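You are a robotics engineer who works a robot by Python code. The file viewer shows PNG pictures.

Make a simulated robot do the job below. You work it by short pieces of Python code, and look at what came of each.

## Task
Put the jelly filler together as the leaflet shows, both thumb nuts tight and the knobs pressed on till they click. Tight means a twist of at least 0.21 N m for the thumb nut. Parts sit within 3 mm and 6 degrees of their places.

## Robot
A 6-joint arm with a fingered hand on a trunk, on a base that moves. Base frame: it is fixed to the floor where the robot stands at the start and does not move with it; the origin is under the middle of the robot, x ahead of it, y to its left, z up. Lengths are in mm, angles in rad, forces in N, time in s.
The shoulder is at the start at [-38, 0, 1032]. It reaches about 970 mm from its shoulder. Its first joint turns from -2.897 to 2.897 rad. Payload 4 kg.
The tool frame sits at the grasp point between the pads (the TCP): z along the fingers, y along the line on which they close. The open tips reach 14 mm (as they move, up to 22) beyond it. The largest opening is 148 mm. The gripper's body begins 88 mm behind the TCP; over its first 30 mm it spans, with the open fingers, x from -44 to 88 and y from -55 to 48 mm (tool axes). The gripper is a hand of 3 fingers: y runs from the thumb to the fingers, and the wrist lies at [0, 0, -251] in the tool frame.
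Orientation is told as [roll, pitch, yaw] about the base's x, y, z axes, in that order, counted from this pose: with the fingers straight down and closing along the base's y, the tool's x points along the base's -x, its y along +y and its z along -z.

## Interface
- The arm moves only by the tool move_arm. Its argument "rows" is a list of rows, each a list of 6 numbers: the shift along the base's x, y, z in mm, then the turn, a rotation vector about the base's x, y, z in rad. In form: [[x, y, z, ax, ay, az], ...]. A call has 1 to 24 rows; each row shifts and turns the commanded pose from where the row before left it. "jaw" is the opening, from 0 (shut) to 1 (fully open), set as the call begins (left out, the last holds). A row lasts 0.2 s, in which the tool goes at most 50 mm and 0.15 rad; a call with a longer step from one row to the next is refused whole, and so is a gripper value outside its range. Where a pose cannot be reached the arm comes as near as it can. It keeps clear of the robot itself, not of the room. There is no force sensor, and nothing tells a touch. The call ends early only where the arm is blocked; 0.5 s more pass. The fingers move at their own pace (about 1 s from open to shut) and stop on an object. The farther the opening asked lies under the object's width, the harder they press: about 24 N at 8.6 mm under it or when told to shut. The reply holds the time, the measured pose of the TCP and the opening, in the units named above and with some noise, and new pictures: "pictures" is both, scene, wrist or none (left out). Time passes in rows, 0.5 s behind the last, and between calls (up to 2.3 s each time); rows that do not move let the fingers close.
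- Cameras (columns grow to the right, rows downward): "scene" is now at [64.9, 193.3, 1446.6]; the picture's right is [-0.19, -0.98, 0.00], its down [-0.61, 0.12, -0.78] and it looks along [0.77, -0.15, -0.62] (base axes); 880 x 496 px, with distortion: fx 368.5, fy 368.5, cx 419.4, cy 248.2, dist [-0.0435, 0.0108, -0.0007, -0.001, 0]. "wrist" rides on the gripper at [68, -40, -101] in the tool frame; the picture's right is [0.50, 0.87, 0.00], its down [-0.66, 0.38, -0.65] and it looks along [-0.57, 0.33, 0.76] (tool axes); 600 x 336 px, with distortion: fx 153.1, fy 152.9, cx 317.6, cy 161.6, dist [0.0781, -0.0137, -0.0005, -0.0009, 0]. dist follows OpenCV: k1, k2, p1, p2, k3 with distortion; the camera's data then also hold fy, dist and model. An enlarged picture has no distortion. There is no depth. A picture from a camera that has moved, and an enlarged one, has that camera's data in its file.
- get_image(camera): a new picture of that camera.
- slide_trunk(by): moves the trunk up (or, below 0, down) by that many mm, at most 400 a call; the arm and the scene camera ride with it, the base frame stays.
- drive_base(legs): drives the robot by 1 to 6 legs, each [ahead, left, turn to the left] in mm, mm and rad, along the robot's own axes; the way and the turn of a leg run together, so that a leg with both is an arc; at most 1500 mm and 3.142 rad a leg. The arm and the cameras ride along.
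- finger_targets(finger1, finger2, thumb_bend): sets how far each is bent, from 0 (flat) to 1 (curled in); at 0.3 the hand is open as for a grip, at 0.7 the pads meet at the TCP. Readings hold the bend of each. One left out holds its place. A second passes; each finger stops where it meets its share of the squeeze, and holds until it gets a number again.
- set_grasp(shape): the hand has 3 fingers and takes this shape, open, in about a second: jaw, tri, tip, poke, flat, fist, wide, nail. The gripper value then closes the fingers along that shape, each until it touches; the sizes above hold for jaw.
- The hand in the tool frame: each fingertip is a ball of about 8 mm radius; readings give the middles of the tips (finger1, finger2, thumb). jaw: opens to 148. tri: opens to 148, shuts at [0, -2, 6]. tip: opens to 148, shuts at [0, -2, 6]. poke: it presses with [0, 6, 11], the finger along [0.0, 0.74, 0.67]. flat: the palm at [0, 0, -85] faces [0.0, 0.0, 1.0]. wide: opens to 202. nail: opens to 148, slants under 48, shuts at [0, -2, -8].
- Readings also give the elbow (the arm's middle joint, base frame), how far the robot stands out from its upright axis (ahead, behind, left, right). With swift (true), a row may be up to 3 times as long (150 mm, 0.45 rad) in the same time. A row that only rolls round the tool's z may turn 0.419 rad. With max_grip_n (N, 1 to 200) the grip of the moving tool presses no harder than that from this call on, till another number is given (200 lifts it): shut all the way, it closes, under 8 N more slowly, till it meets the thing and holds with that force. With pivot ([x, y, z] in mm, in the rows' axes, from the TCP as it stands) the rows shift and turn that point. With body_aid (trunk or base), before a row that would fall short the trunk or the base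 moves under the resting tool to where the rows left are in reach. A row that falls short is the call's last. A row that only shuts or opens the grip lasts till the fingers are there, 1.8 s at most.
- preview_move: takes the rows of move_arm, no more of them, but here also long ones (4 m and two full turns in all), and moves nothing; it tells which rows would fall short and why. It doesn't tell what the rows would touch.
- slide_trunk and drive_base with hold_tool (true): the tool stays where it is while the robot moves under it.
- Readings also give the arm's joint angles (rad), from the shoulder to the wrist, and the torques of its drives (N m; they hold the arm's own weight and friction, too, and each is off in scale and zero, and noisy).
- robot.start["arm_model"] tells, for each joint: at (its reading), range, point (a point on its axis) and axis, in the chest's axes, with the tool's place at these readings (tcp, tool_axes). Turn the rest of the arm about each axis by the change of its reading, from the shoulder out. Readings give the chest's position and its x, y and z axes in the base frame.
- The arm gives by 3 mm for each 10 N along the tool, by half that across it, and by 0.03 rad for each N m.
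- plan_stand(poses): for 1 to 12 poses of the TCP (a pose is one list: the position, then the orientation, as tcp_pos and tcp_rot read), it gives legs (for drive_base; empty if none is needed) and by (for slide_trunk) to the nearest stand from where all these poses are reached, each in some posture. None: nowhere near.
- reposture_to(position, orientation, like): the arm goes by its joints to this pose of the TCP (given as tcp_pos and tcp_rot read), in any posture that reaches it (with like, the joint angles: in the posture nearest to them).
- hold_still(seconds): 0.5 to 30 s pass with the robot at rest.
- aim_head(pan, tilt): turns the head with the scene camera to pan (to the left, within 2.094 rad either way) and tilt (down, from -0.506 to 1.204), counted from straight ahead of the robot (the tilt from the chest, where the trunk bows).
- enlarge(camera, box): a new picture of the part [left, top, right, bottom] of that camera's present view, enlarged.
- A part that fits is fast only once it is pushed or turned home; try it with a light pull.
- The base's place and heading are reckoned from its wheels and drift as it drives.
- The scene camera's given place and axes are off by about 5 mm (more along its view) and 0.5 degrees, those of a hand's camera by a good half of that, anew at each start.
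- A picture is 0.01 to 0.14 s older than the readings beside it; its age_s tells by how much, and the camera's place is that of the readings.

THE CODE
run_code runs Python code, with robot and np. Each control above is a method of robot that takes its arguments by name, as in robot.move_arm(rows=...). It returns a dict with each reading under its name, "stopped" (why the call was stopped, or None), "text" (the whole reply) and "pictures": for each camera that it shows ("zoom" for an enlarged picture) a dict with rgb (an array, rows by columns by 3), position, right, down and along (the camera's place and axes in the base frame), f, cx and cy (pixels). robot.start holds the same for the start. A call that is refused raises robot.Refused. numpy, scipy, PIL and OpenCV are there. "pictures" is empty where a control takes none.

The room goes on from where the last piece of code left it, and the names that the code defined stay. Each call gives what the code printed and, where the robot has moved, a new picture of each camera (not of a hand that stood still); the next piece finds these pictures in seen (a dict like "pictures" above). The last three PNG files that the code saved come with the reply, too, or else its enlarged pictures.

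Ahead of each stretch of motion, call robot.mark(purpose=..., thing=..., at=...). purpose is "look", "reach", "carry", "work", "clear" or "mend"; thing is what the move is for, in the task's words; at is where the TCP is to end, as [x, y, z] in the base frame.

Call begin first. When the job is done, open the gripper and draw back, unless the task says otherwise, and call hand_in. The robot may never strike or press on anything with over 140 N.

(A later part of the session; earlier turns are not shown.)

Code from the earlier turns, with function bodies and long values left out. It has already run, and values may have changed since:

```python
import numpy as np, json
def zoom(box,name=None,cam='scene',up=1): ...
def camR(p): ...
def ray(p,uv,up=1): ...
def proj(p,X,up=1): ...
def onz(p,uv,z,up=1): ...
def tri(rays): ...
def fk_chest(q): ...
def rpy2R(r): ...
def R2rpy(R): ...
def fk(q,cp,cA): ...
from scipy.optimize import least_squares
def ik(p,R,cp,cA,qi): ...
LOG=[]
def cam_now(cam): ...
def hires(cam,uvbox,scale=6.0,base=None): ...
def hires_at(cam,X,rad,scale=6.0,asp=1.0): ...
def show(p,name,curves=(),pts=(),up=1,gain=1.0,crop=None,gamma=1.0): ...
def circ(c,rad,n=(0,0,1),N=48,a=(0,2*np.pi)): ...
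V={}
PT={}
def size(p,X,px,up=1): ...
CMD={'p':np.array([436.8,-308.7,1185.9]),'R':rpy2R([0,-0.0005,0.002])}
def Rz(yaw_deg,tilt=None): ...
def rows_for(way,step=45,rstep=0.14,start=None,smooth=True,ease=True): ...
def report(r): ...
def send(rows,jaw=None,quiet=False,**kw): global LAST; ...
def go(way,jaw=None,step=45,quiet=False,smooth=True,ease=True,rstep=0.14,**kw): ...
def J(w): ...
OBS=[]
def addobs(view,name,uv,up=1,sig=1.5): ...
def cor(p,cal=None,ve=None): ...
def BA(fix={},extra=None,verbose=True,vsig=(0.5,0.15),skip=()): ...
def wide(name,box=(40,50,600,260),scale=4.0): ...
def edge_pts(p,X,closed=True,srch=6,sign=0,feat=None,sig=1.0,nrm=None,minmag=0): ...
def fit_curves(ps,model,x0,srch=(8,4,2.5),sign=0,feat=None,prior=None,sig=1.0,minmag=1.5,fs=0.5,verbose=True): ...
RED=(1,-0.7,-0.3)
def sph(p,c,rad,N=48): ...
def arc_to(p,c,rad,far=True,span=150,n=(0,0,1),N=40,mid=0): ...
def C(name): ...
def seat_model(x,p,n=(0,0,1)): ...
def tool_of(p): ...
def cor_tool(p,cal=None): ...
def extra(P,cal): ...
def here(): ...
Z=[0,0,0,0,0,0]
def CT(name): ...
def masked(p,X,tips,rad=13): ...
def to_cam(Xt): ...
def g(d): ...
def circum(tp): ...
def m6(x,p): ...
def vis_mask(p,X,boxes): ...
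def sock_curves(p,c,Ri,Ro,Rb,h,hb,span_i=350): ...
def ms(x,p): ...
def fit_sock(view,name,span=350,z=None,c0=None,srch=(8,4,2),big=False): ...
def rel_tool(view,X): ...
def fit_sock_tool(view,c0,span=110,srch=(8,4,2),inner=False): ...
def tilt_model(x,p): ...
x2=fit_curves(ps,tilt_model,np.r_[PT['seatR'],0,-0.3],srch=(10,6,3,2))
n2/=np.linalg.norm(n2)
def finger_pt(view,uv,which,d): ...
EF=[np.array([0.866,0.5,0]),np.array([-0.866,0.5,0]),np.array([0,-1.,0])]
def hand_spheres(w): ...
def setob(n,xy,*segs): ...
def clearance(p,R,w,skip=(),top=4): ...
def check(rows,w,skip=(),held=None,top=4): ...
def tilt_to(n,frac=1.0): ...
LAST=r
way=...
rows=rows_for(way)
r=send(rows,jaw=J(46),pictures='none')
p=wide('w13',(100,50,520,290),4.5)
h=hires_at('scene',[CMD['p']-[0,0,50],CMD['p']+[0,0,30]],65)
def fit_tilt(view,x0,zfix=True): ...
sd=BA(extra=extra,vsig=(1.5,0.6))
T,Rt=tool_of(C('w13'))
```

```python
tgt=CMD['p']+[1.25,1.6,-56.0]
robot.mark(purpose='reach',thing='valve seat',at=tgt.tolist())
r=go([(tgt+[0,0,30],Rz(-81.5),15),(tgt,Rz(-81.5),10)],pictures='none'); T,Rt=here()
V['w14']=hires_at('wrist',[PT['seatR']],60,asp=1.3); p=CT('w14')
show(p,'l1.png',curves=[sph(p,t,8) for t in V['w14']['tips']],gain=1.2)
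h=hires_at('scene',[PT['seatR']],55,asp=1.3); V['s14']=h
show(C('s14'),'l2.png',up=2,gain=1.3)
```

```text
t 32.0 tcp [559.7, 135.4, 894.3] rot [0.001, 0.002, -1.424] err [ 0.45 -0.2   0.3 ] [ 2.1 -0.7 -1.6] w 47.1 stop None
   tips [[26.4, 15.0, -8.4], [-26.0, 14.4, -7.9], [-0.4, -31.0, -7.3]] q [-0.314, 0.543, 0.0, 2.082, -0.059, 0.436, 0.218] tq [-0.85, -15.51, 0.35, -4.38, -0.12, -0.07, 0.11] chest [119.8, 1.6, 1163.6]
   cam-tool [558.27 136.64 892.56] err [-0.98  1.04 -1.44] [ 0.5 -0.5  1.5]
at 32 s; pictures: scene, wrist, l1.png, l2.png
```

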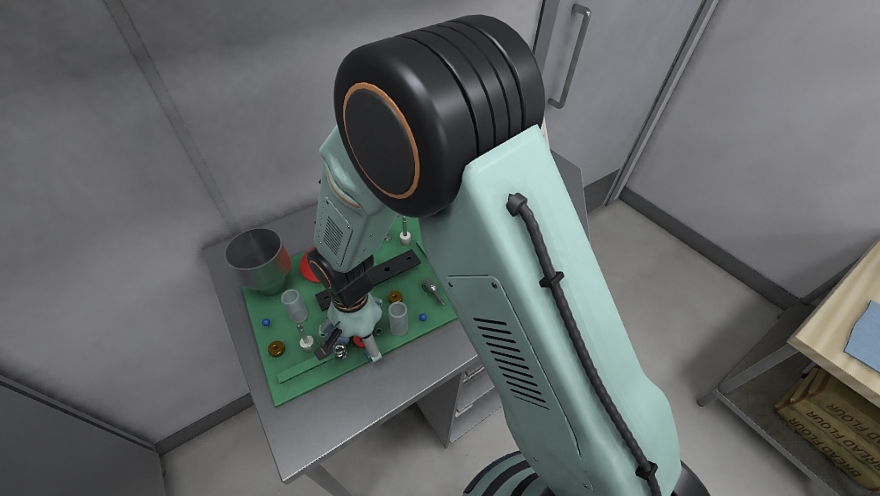

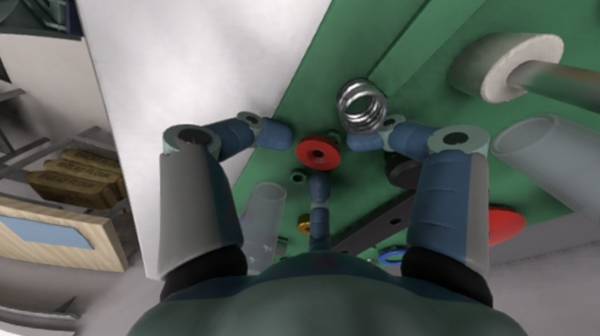

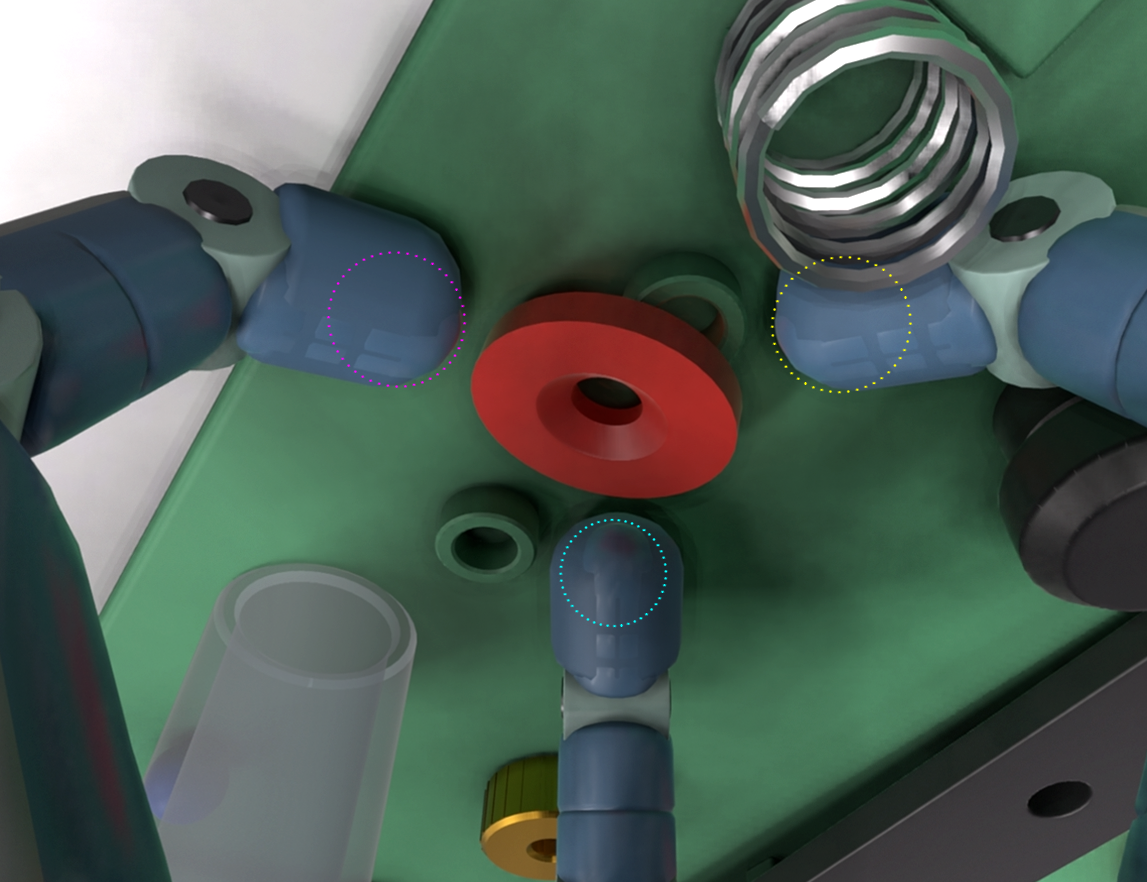

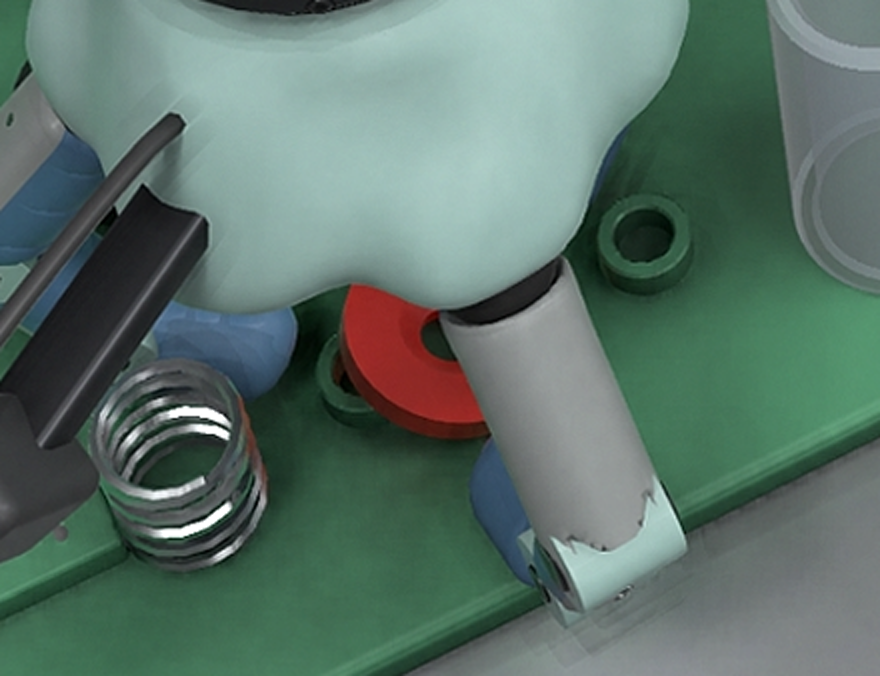

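```python
r=go([(CMD['p']+[0,0,-3.5],None)],step=4,pictures='none'); T,Rt=here()
V['w15']=hires_at('wrist',[PT['seatR']],45,asp=1.3)
for v in ('w14','w15'):
    p=CT(v); nt=CMD['R'].T@n2; c0=rel_tool(v,PT['seatR'])
    def mt(x,p): return [(arc_to(p,x[:3],18,True,160,nt),{'feat':RED,'sign':-1}),(arc_to(p,x[:3]-nt*5,18,False,160,nt),{'feat':RED,'sign':-1})]
    x=fit_curves(p,mt,c0,srch=(16,8,4,2))
```

```text
t 32.4 tcp [558.9, 134.9, 890.9] rot [0.001, 0.002, -1.424] err [-0.35 -0.7   0.4 ] [ 2.1 -0.7 -1.6] w 47.1 stop None
   tips [[26.4, 15.0, -8.4], [-26.0, 14.4, -7.9], [-0.4, -31.0, -7.3]] q [-0.312, 0.548, 0.0, 2.084, -0.059, 0.428, 0.218] tq [-0.76, -15.58, 0.57, -4.05, -0.07, -0.01, 0.14] chest [119.8, 1.6, 1163.6]
   cam-tool [558.88 135.39 889.6 ] err [-0.37 -0.21 -0.9 ] [-0.4  1.9  2.4]
  fit [-13.47   4.48   7.15] n 42 / 80 med 0.56 inl 0.74
  fit [-0.9  -1.19 -9.72] n 80 / 80 med 0.21 inl 1.0
at 32 s; pictures: scene, wrist, 327_zoom.png, 328_zoom.png, 329_zoom.png
```

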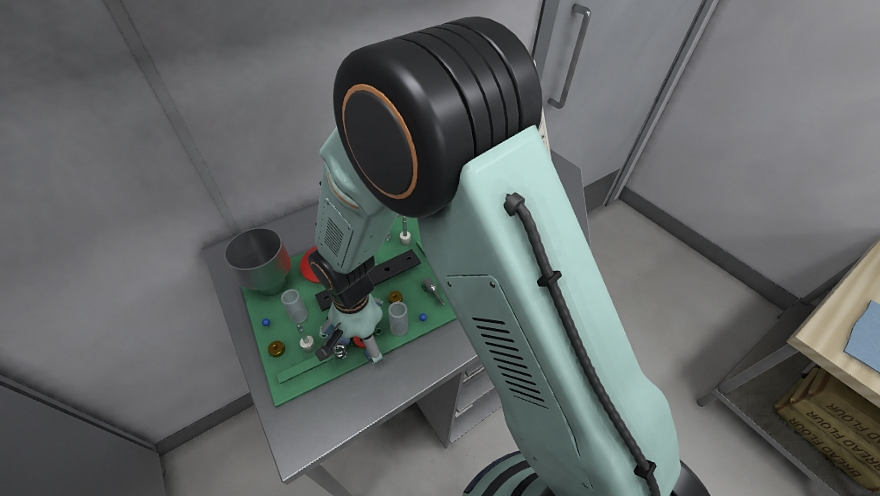

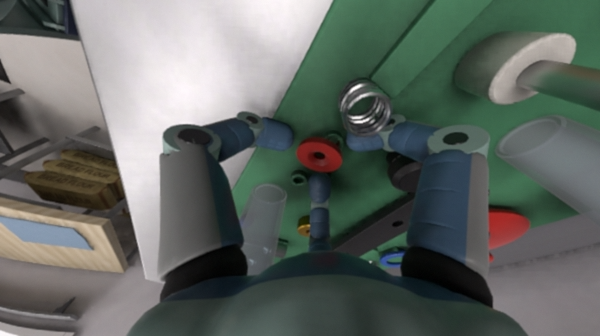

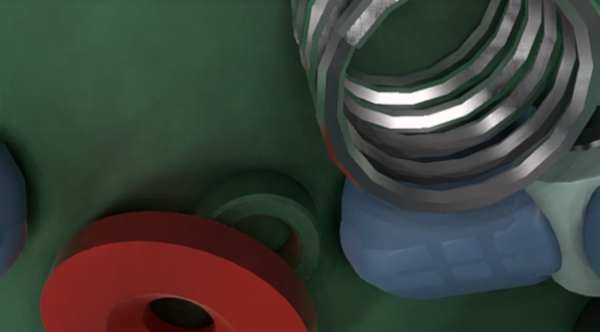

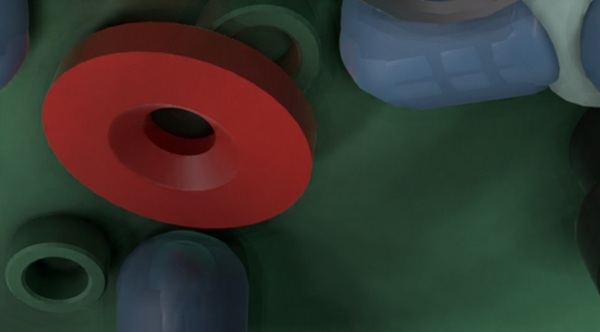

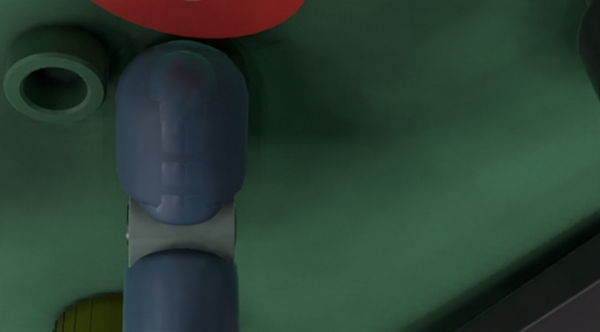

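```python
r=go([(CMD['p']+[0,0,-1.8],None)],step=4,pictures='none'); T,Rt=here()
V['w16']=hires_at('wrist',[PT['seatR']],45,asp=1.3); p=CT('w16')
x=fit_curves(p,mt,x+[0,0,-1.5],srch=(8,4,2))
show(p,'l1.png',curves=[c[0] for c in mt(x,p)]+[sph(p,t,8) for t in V['w16']['tips']],gain=1.3)
```

```text
t 32.9 tcp [559.8, 135.0, 889.5] rot [0.001, 0.002, -1.424] err [ 0.55 -0.6   0.8 ] [ 2.1 -0.7 -1.6] w 47.3 stop None
   tips [[26.4, 15.0, -8.4], [-26.0, 14.4, -7.9], [-0.4, -31.0, -7.3]] q [-0.312, 0.552, 0.0, 2.084, -0.061, 0.424, 0.22] tq [-1.02, -14.15, 0.65, -3.53, -0.06, -0.01, 0.08] chest [119.7, 1.6, 1163.6]
   cam-tool [557.69 133.82 888.8 ] err [-1.56 -1.78  0.1 ] [-1.   0.5  0.2]
  fit [ -0.84  -1.16 -10.56] n 80 / 80 med 0.18 inl 1.0
at 33 s; pictures: scene, wrist, l1.png
```

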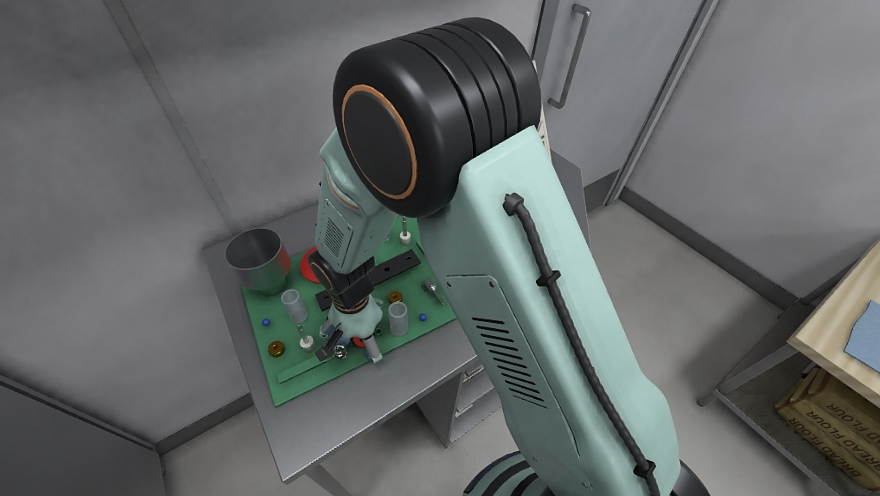

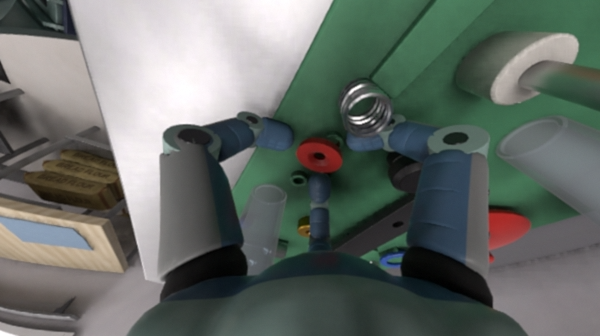

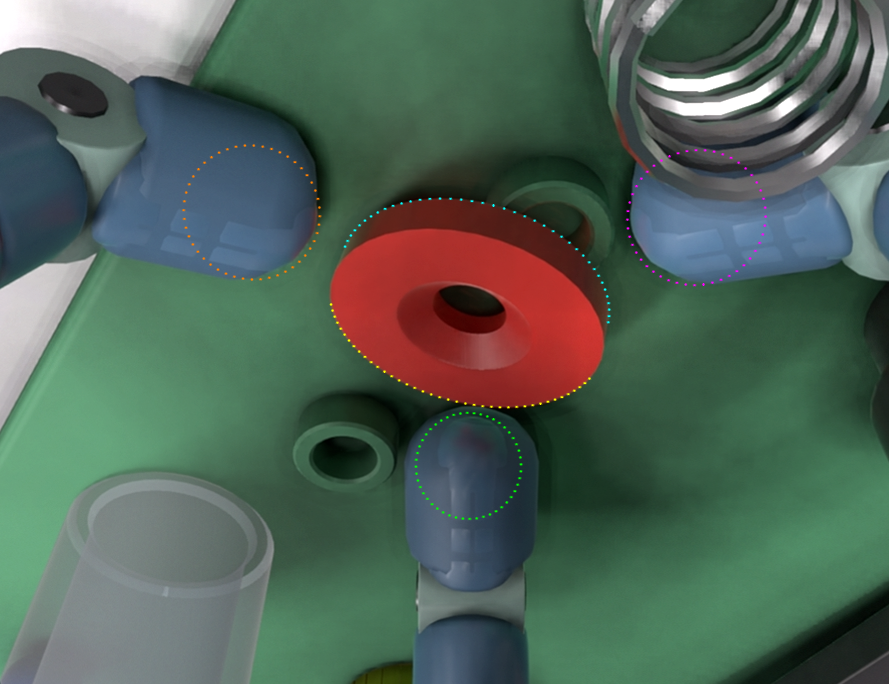

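```python
r=send([Z],jaw=J(26),max_grip_n=5,pictures='none')
V['w17']=hires_at('wrist',[PT['seatR']],45,asp=1.3); p=CT('w17'); print(circum(LAST['fingertips']))
show(p,'l1.png',curves=[sph(p,t,8) for t in V['w17']['tips']],gain=1.3)
h=hires_at('scene',[PT['seatR']],55,asp=1.3); show(h,'l2.png',up=1.5,gain=1.3)
```

```text
t 34.2 tcp [559.6, 136.5, 889.0] rot [0.001, 0.002, -1.424] err [0.35 0.9  0.3 ] [ 2.1 -0.7 -1.6] w 32.6 stop None
   tips [[20.6, 13.5, -9.3], [-19.0, 11.0, -8.1], [0.0, -22.4, -8.8]] q [-0.314, 0.555, 0.0, 2.08, -0.061, 0.424, 0.222] tq [-0.05, -14.67, 0.52, -3.06, -0.38, 0.62, 0.12] chest [119.8, 1.9, 1163.6]
(array([1.54, 0.58]), np.float64(23.029778381660407))
at 34 s; pictures: scene, wrist, l1.png, l2.png
```

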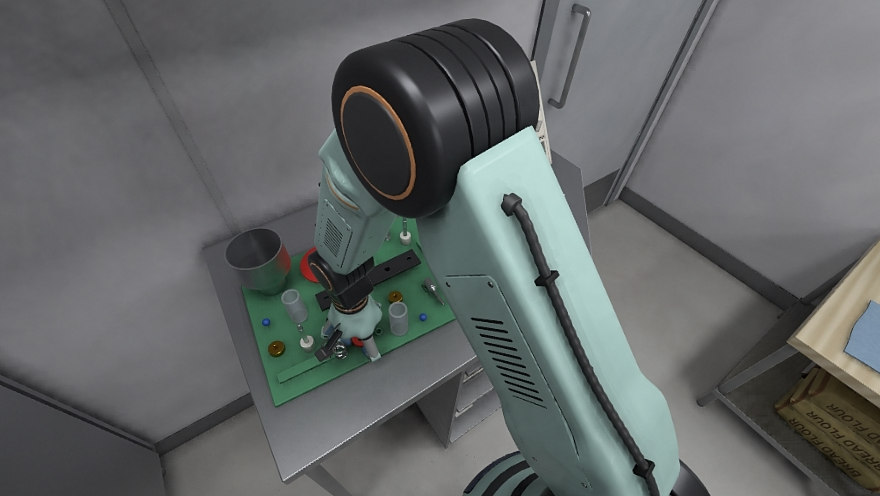

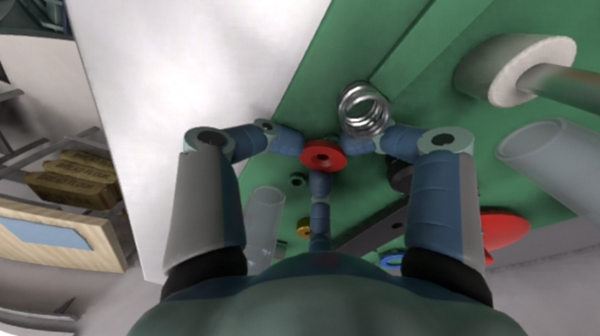

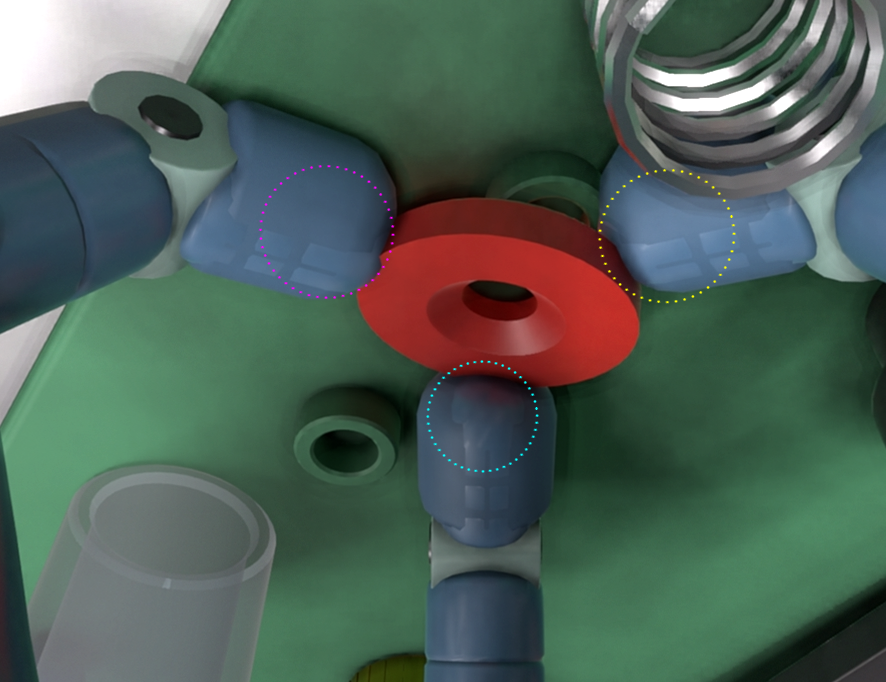

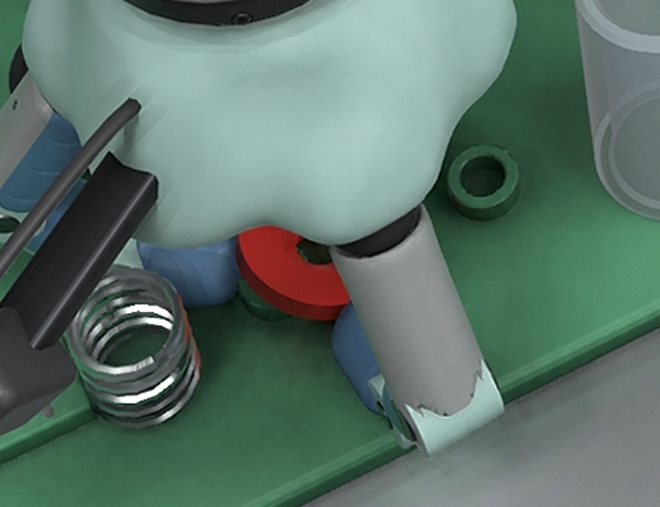

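```python
robot.mark(purpose='carry',thing='valve seat',at=(CMD['p']+[0,0,110]).tolist())
r=go([(CMD['p']+[0,0,32],None,8),(CMD['p']+[0,0,110],None,30)],pictures='none')
V['w18']=hires_at('wrist',[CMD['p']+[0,0,10]],40,asp=1.3); p=CT('w18'); print(circum(LAST['fingertips']))
def m7(x,p):
    n=np.array([x[3],x[4],-1]); n=n/np.linalg.norm(n)
    return [(arc_to(p,x[:3],18,True,30,n,mid=-65),{'feat':RED,'sign':-1}),(arc_to(p,x[:3],18,True,30,n,mid=60),{'feat':RED,'sign':-1}),(arc_to(p,x[:3]-n*5,18,False,70,n),{'feat':RED,'sign':-1}),(arc_to(p,x[:3],18,False,70,n),{'k':0.5}),(arc_to(p,x[:3],9,True,350,n),{'k':0.5})]
show(p,'l1.png',gain=1.3)
```

```text
t 36.3 tcp [558.8, 135.7, 998.6] rot [0.001, 0.002, -1.422] err [-0.45  0.1  -0.1 ] [ 2.1 -0.7  0.4] w 25.9 stop None
   tips [[17.7, 8.9, -8.4], [-18.4, 11.4, -7.8], [-0.1, -19.8, -7.2]] q [-0.321, 0.312, 0.0, 2.053, -0.04, 0.693, 0.202] tq [-0.4, -12.96, 0.67, -5.87, -0.03, 0.11, 0.07] chest [119.7, 1.6, 1163.6]
(array([-1.01,  0.63]), np.float64(20.453857371161114))
at 36 s; pictures: scene, wrist, l1.png
```

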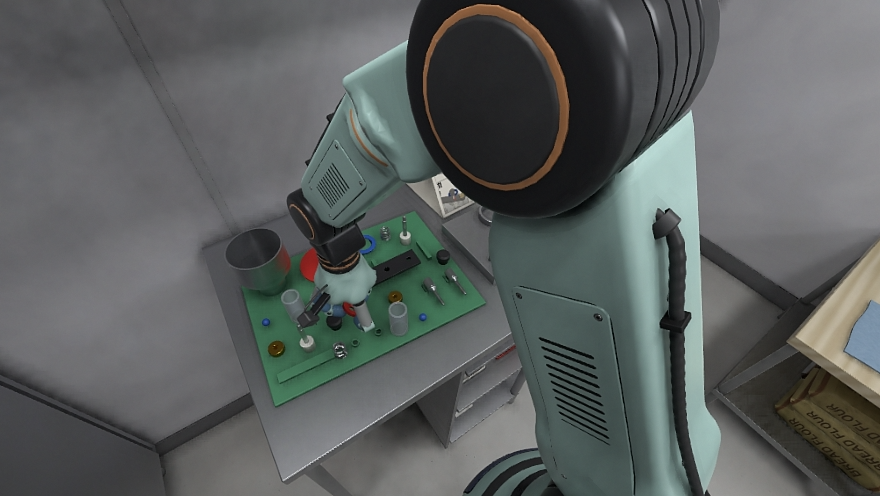

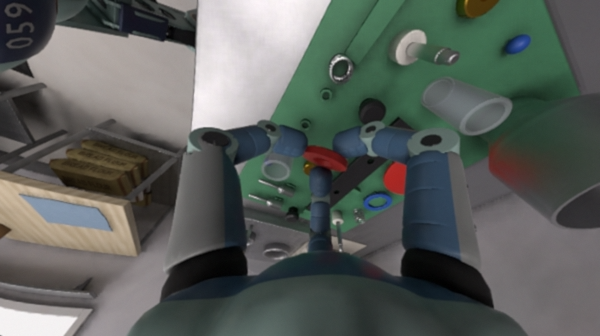

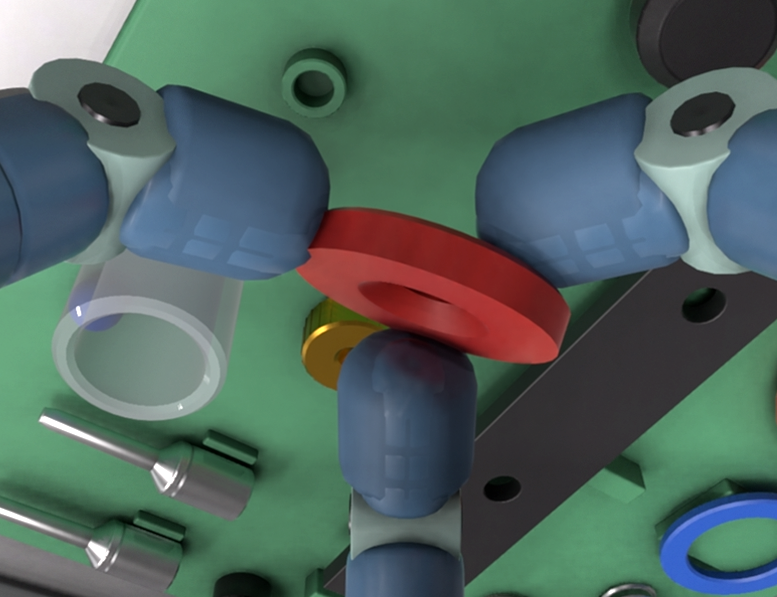

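```python
def disc_sil(x,p,N=60):
    n=np.array([x[3],x[4],-1]); n=n/np.linalg.norm(n)
    return [(arc_to(p,x[:3],18,True,50,n,mid=-60),{'feat':RED,'sign':-1}),(arc_to(p,x[:3],18,True,50,n,mid=60),{'feat':RED,'sign':-1}),(arc_to(p,x[:3]-n*5,18,False,130,n),{'feat':RED,'sign':-1}),(arc_to(p,x[:3],18,False,120,n),{'k':0.5}),(arc_to(p,x[:3],9,True,350,n),{'k':0.5})]
def fit_pts_circle(p,uvs,rad,x0):
    def f(x):
        n=np.array([x[3],x[4],-1]); c=proj(p,circ(x[:3],rad,n,720))
        return [np.linalg.norm(c-u,axis=1).min() for u in uvs]
    return least_squares(f,x0,diff_step=1e-2,x_scale=[1,1,1,.05,.05]).x
x0=np.r_[onz(p,(426,309),-13),-0.75,-0.1]
best=None
uvs=np.array([(298,270),(330,250),(400,258),(470,285),(530,320),(558,350),(520,364),(340,305)])
x0=fit_pts_circle(p,uvs,18,x0); print(x0)
x=fit_curves(p,disc_sil,x0,srch=(6,3,2))
n=np.array([x[3],x[4],-1]); n/=np.linalg.norm(n); print('tilt',np.degrees(np.arccos(-n[2])),'n base',CMD['R']@n)
for t in V['w18']['tips']:
    d=t-x[:3]; h=d@n; rr=np.linalg.norm(d-h*n); print('height over top',h.round(1),'radial',rr.round(1),'dist',np.hypot(max(rr-18,0),max(h,-5-h,0)).round(1))
show(p,'l1.png',curves=[c[0] for c in disc_sil(x,p)]+[sph(p,t,8) for t in V['w18']['tips']],gain=1.3)
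h=hires_at('scene',[CMD['p']+[0,0,10]],40,asp=1.3); show(h,'l2.png',up=2,gain=1.3)
xs7=x
```

```text
[ -1.7    4.15 -10.52  -0.8   -0.04]
  fit [ -0.28   2.94 -12.39  -0.84  -0.03] n 182 / 200 med 0.09 inl 0.99
tilt 39.919046970372165 n base [ 0.07 -0.64  0.77]
height over top -14.7 radial 12.6 dist 9.7
height over top 7.9 radial 18.9 dist 8.0
height over top -3.6 radial 23.1 dist 5.1
at 36 s; pictures: l1.png, l2.png
```

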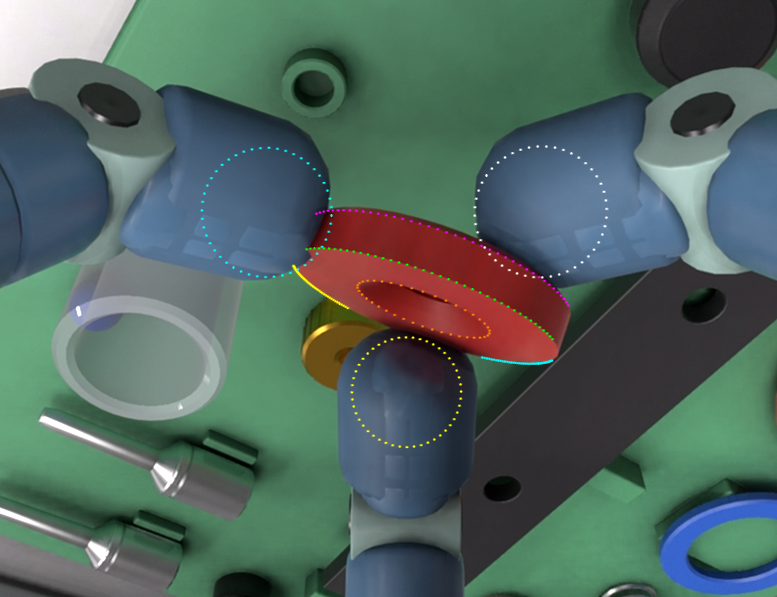

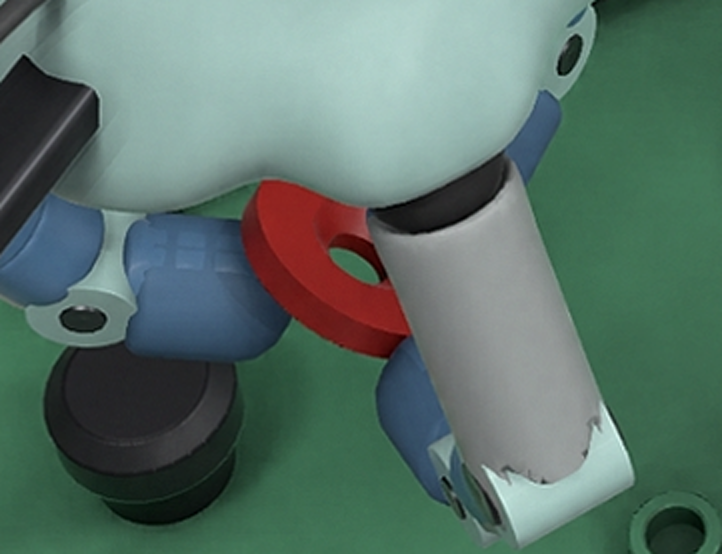

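```python
p=CT('w17')
uvs=np.array([(358,292),(385,252),(450,234),(520,245),(590,272),(638,325),(600,378),(545,386),(400,352)])
x0=fit_pts_circle(p,uvs,18,np.r_[onz(p,(497,316),-11),-0.4,-0.1]); print(x0)
x=fit_curves(p,disc_sil,x0,srch=(6,3,2))
n=np.array([x[3],x[4],-1]); n/=np.linalg.norm(n); print('tilt',np.degrees(np.arccos(-n[2])),'lowest z',circ(x[:3]-5*n,18,n)[:,2].max())
for t in V['w17']['tips']:
    d=t-x[:3]; h=d@n; rr=np.linalg.norm(d-h*n); print('height over top',h.round(1),'radial',rr.round(1),'dist',np.hypot(max(rr-18,0),max(h,-5-h,0)).round(1))
show(p,'l1.png',curves=[c[0] for c in disc_sil(x,p)],gain=1.3)
print(LOG[-1]['r']['text'])
```

```text
[  0.46   1.35 -12.14  -0.4    0.  ]
  fit [  0.79   1.18 -12.26  -0.37   0.02] n 182 / 200 med 0.12 inl 0.97
tilt 20.264242407188853 lowest z -1.3480905228933153
height over top -9.4 radial 21.6 dist 5.6
height over top 3.2 radial 22.3 dist 5.3
height over top -3.5 radial 23.6 dist 5.6
time_s: 36.3
tcp_pos: [558.8, 135.7, 998.6]
tcp_rot: [0.001, 0.002, -1.422]
gripper_width: 25.9
shape: nail
bend: [0.7, 0.68, 0.57]
fingertips: [[17.7, 8.9, -8.4], [-18.4, 11.4, -7.8], [-0.1, -19.8, -7.2]]
joint angles: [-0.321, 0.312, 0.0, 2.053, -0.04, 0.693, 0.202]
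joint torques: [-0.4, -12.96, 0.67, -5.87, -0.03, 0.11, 0.07]
elbow: [322.9, 50.7, 1490.5]
joints allow a turn about the tool's z of: [2.793, -3.142]
trunk travel left (down, up): [-307.0, 10.0]
robot x, y, heading: [162.1, 3.3, 0.004]
stands out: [455.0, 260.0, 357.0, 260.0]
chest position: [119.7, 1.6, 1163.6]
chest axes: [[0.9963, 0.0015, -0.086], [-0.0016, 1.0, 0.0], [0.086, 0.0002, 0.9963]]
head pan, tilt: [-0.449, 0.852]
at 36 s; pictures: l1.png
```

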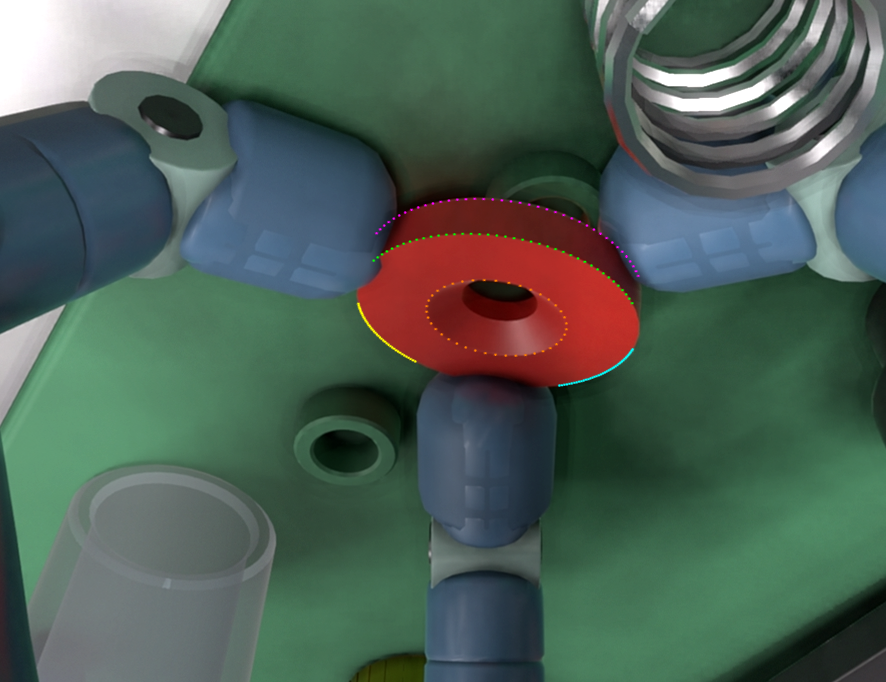

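```python
robot.mark(purpose='mend',thing='valve seat',at=[466,135,888.5])
way=[([480,135,960],None,22),([466,135,915],None,16),([466,135,888.5],None,9)]
rows=rows_for(way); check(rows,60); print(robot.preview_move(rows=rows)['text'])
r=send(rows,pictures='none')
V['w19']=hires_at('wrist',[CMD['p']+[0,0,10]],45,asp=1.3); p=CT('w19')
show(p,'l1.png',gain=1.0)
h=hires_at('scene',[CMD['p']+[0,0,10]],60,asp=1.3); show(h,'l2.png',up=1.5,gain=1.3)
```

```text
clear: [(19.4, 'tubeR', 'f2', 3), (40.1, 'sprL', 'f1', 10), (45.4, 'ringB', 'f2', 10), (46.1, 'pistL', 'f1', 0)]
every row is in reach
fingertips at the last pose, as now bent (base frame): [[472.0, 153.0, 898.0], [479.0, 118.0, 897.0], [446.0, 132.0, 897.0]]
t 39.0 tcp [465.4, 134.6, 888.4] rot [0.001, 0.002, -1.424] err [-0.6 -0.4 -0.1] [ 2.1 -0.7 -1.6] w 25.8 stop None
   tips [[17.9, 10.0, -9.6], [-17.9, 10.2, -8.3], [0.1, -20.6, -7.3]] q [-0.394, 0.449, 0.0, 2.368, -0.129, 0.248, 0.372] tq [-0.8, -12.45, 0.7, -2.87, -0.1, -0.07, 0.16] chest [119.6, 1.5, 1163.6]
at 39 s; pictures: scene, wrist, l1.png, l2.png
```

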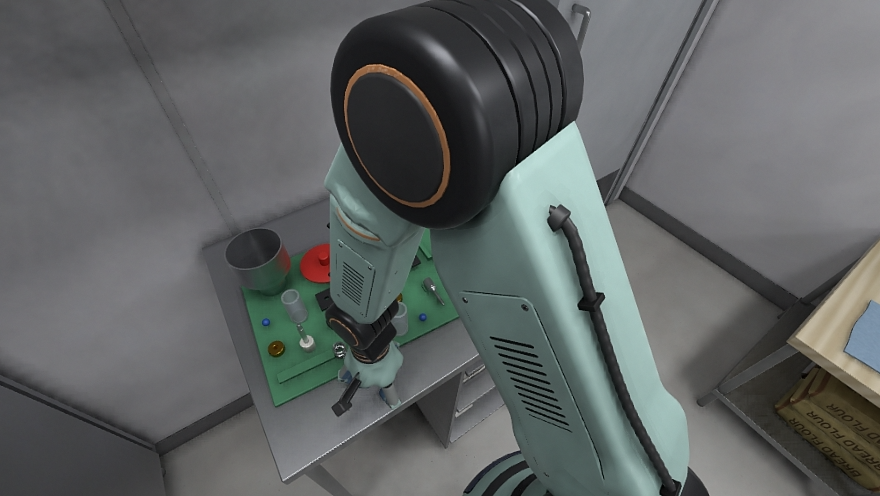

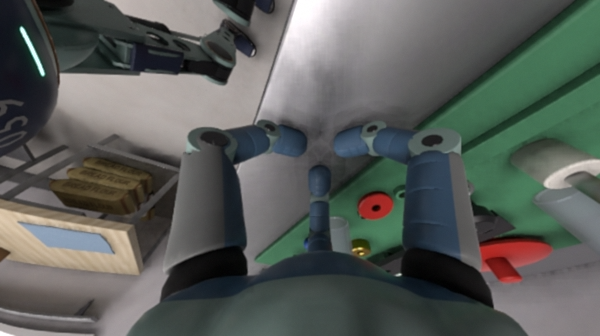

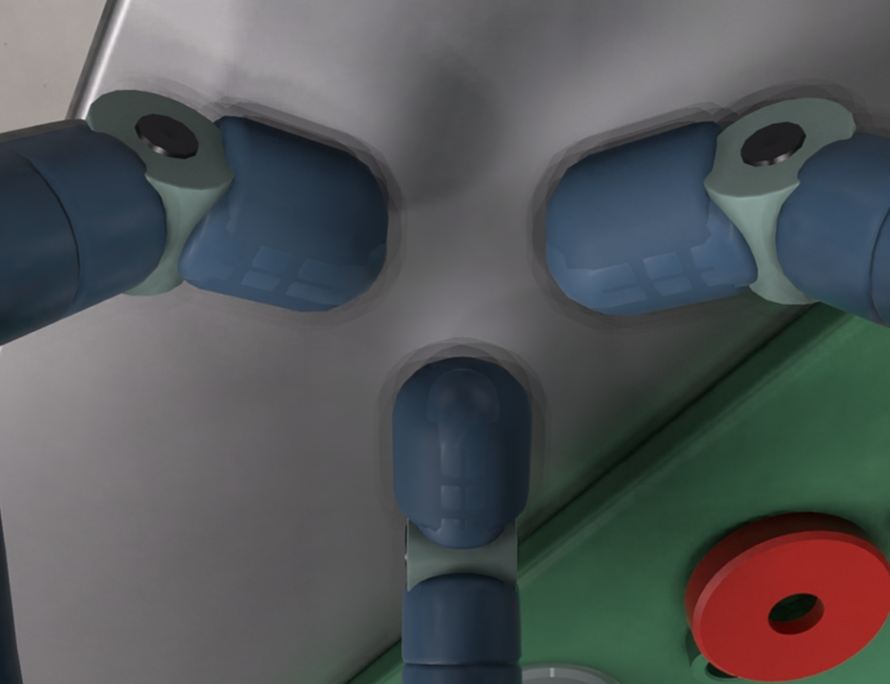

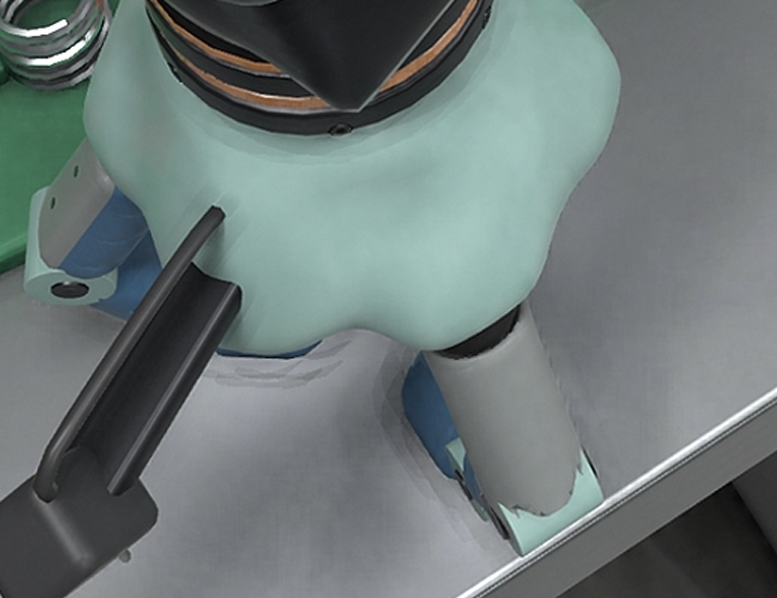

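```python
V['w20']=hires_at('wrist',[[548,115,895]],55,asp=1.3); p=C('w20')
show(p,'l1.png',gain=1.3,up=2,pts=[PT['ring'],[558.2,149.5,896]])
V['s20']=hires_at('scene',[[548,115,895]],70,asp=1.3); show(V['s20'],'l2.png',up=1.5,gain=1.3)
```

```text
at 39 s; pictures: l1.png, l2.png
```

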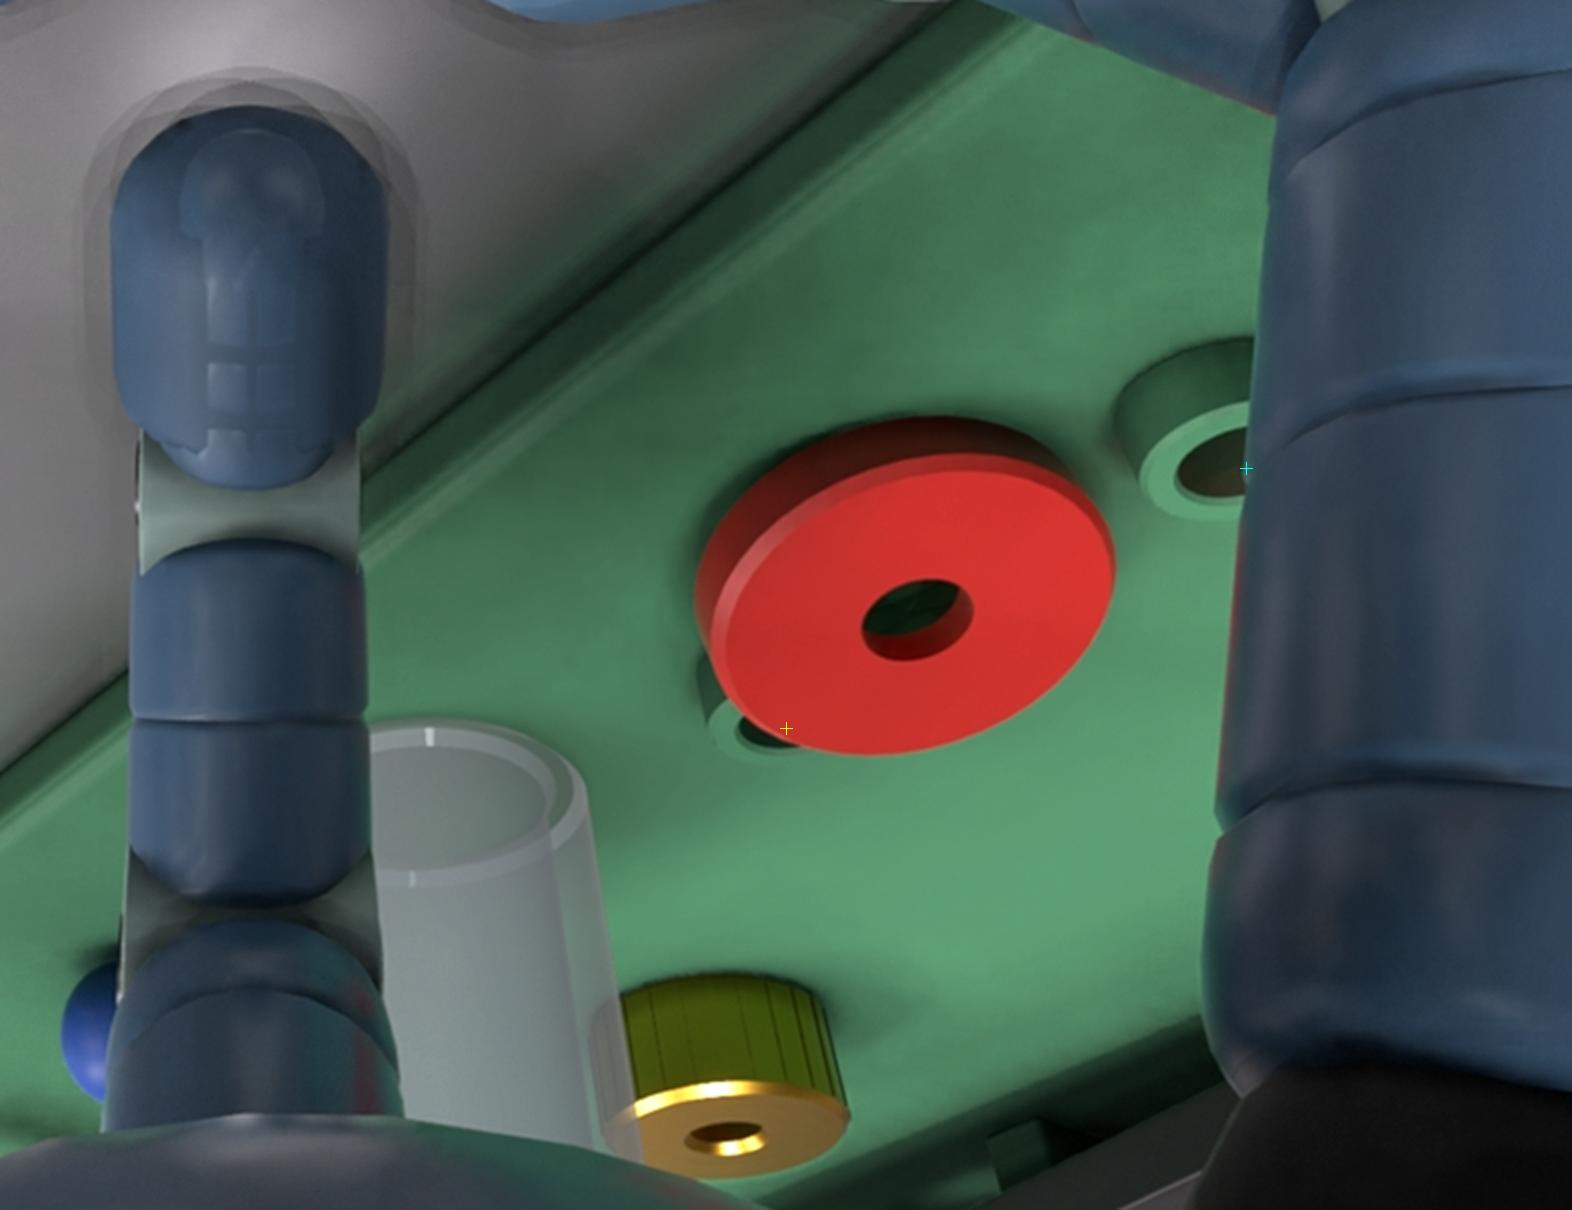

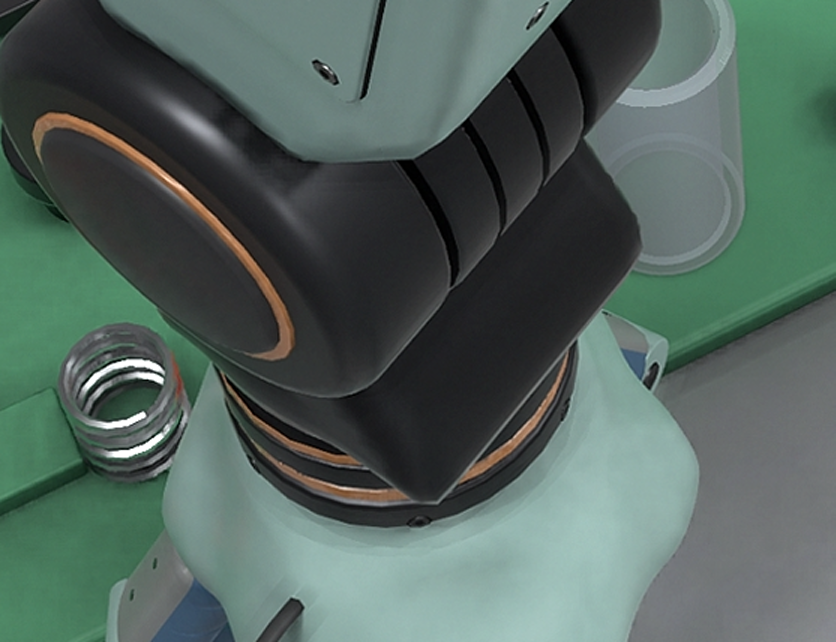

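```python
def flip_model(x,p):
    n=np.array([x[3],x[4],1]); n=n/np.linalg.norm(n)
    return [(arc_to(p,x[:3]-n*0.7,17.9,True,150,n),{'feat':RED,'sign':-1}),(arc_to(p,x[:3]-n*x[5],18,False,150,n),{'feat':RED,'sign':-1}),(arc_to(p,x[:3],4.7,False,140,n),{'k':0.6})]
p=C('w20')
c0=onz(p,(917,616),900,2)
uvs=np.array([(713,625),(790,505),(950,455),(1070,485),(1114,570),(1050,680),(870,755),(750,720)])/2
def f(x):
    n=np.array([x[3],x[4],1]); c=proj(p,circ(x[:3],18,n,720)); return [np.linalg.norm(c-u,axis=1).min() for u in uvs]
x0=least_squares(f,np.r_[c0,-0.15,0.25],diff_step=1e-4,x_scale=[1,1,1,.05,.05]).x; print(x0)
x3=fit_curves(p,flip_model,np.r_[x0,6],srch=(6,3,2))
n3=np.r_[x3[3:5],1];n3/=np.linalg.norm(n3); print('tilt',np.degrees(np.arccos(n3[2])),'low az',np.degrees(np.arctan2(n3[1],n3[0])),'lowest',circ(x3[:3]-n3*x3[5],18,n3)[:,2].min())
show(p,'l1.png',curves=[c[0] for c in flip_model(x3,p)]+[circ(PT['ring'],8)],gain=1.3,up=2,crop=[600,300,1300,850])
print(PT['ring']-x3[:3])
```

```text
[553.26 119.55 896.38  -0.09   0.21]
  fit [552.5  120.16 897.75  -0.09   0.21   5.83] n 120 / 120 med 0.17 inl 0.99
tilt 12.854419480209136 low az 113.01042246737148 lowest 888.0644876407033
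[  8.9  -21.4   -2.25]
at 39 s; pictures: l1.png
```

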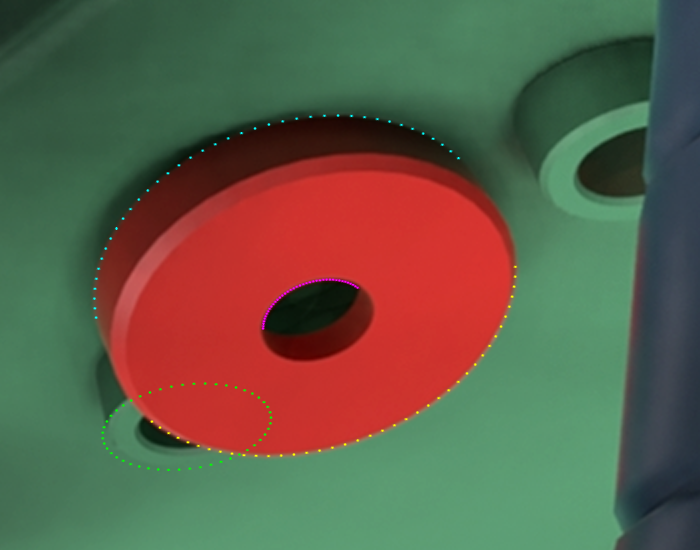

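```python
SHAPE='nail'
_hs=hand_spheres
def hand_spheres(w):
    S,lab=_hs(w)
    if SHAPE=='nail':
        R=w/2+8; k=0
        for i,e in enumerate(EF):
            nodes=[(R+1.5,-8,9.3),(R+21.5,-15.5,10.5),(np.interp(R,[8,21,31],[55,62,66]),-47,11.5),(36,-92,12)]
            for (r0,z0,q0_),(r1,z1,q1_) in zip(nodes[:-1],nodes[1:]):
                for t in np.linspace(0,1,7): S[k]=np.r_[e*(r0+(r1-r0)*t)+[0,0,z0+(z1-z0)*t],q0_+(q1_-q0_)*t]; k+=1
    return S,lab
cm=x3[:3]-n3*2.9; print(cm)
for psi in (-28,-31,-33,-36): print(psi,clearance(np.r_[cm[:2],890.5],Rz(psi),46,top=5))
way=[([480,135,925],Rz(-70),25),([535,125,940],Rz(-36),25),([cm[0],cm[1],925],Rz(-33),20)]
rows=rows_for(way); check(rows,46); print(len(rows))
```

```text
[552.76 119.57 894.93]
-28 [(-0.1, 'tubeR', 'th'), (5.7, 'ringA', 'f1'), (7.6, 'sprL', 'f1'), (8.7, 'ringB', 'th'), (24.1, 'knobL', 'f2')]
-31 [(2.8, 'tubeR', 'th'), (4.2, 'ringA', 'f1'), (4.6, 'sprL', 'f1'), (9.8, 'ringB', 'th'), (27.2, 'knobL', 'f2')]
-33 [(2.6, 'sprL', 'f1'), (3.2, 'ringA', 'f1'), (4.7, 'tubeR', 'th'), (10.6, 'ringB', 'th'), (29.1, 'knobL', 'f2')]
-36 [(-0.4, 'sprL', 'f1'), (1.7, 'ringA', 'f1'), (7.3, 'tubeR', 'th'), (11.8, 'ringB', 'f2'), (32.1, 'knobL', 'f2')]
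clear: [(5.7, 'tubeR', 'th', 7), (14.1, 'sprL', 'f1', 7), (29.7, 'ringA', 'f1', 7), (32.6, 'ringB', 'th', 7)]
8
at 39 s; pictures: none, as the robot has not moved
```

```python
robot.mark(purpose='mend',thing='valve seat',at=[float(cm[0]),float(cm[1]),915])
way=[([480,135,925],Rz(-70),25),([530,125,940],Rz(-35),25),([cm[0]-0.5,cm[1]+0.5,932],Rz(-32.5),20),([cm[0]-0.5,cm[1]+0.5,915],Rz(-32),15)]
rows=rows_for(way); check(rows,46)
r=send(rows,jaw=J(46),pictures='none'); T,Rt=here()
p=wide('w21',(130,50,500,260),5)
def base_view(view):
    """the view placed by the commanded tool pose"""
    q=dict(CT(view)); R=CMD['R']@camR(q); q.update(position=CMD['p']+CMD['R']@q['position'],right=R[:,0],down=R[:,1],along=R[:,2]); return q
p=base_view('w21')
x3=fit_curves(p,flip_model,x3,srch=(10,6,3,2),prior=lambda y:[(y[5]-5.9)*20])
n3=np.r_[x3[3:5],1];n3/=np.linalg.norm(n3); print('tilt',np.degrees(np.arccos(n3[2])),'low az',np.degrees(np.arctan2(n3[1],n3[0])),'lowest',circ(x3[:3]-n3*x3[5],18,n3)[:,2].min())
show(p,'l1.png',curves=[c[0] for c in flip_model(x3,p)]+[circ(PT['ring'],8),circ([558.2,149.5,895.5],8),circ(PT['sprL'],12),circ(PT['tubeRbot'],18)],gain=1.2)
```

```text
clear: [(5.4, 'tubeR', 'th', 9), (7.9, 'sprL', 'f1', 9), (20.8, 'ringA', 'f1', 9), (24.1, 'ringB', 'th', 9)]
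t 41.5 tcp [551.8, 119.7, 916.9] rot [-0.001, 0.003, -0.562] err [-0.46 -0.37  1.9 ] [ 0.7  3.1 -3.5] w 47.6 stop None
   tips [[25.7, 14.1, -9.8], [-26.4, 14.9, -8.0], [-0.2, -30.9, -8.3]] q [-0.284, 0.473, 0.0, 2.121, -0.047, 0.468, -0.682] tq [-0.93, -14.39, 0.58, -4.17, -0.12, -0.05, 0.11] chest [119.7, 1.5, 1163.6]
   cam-tool [551.07 118.35 915.2 ] err [-1.19 -1.72  0.2 ] [ 1.2  0.7 -1. ]
  fit [553.2  120.02 897.51  -0.09   0.21   5.88] n 117 / 120 med 0.19 inl 0.97
tilt 12.850014469227615 low az 114.56337310955986 lowest 887.7812471233779
at 41 s; pictures: scene, wrist, l1.png
```

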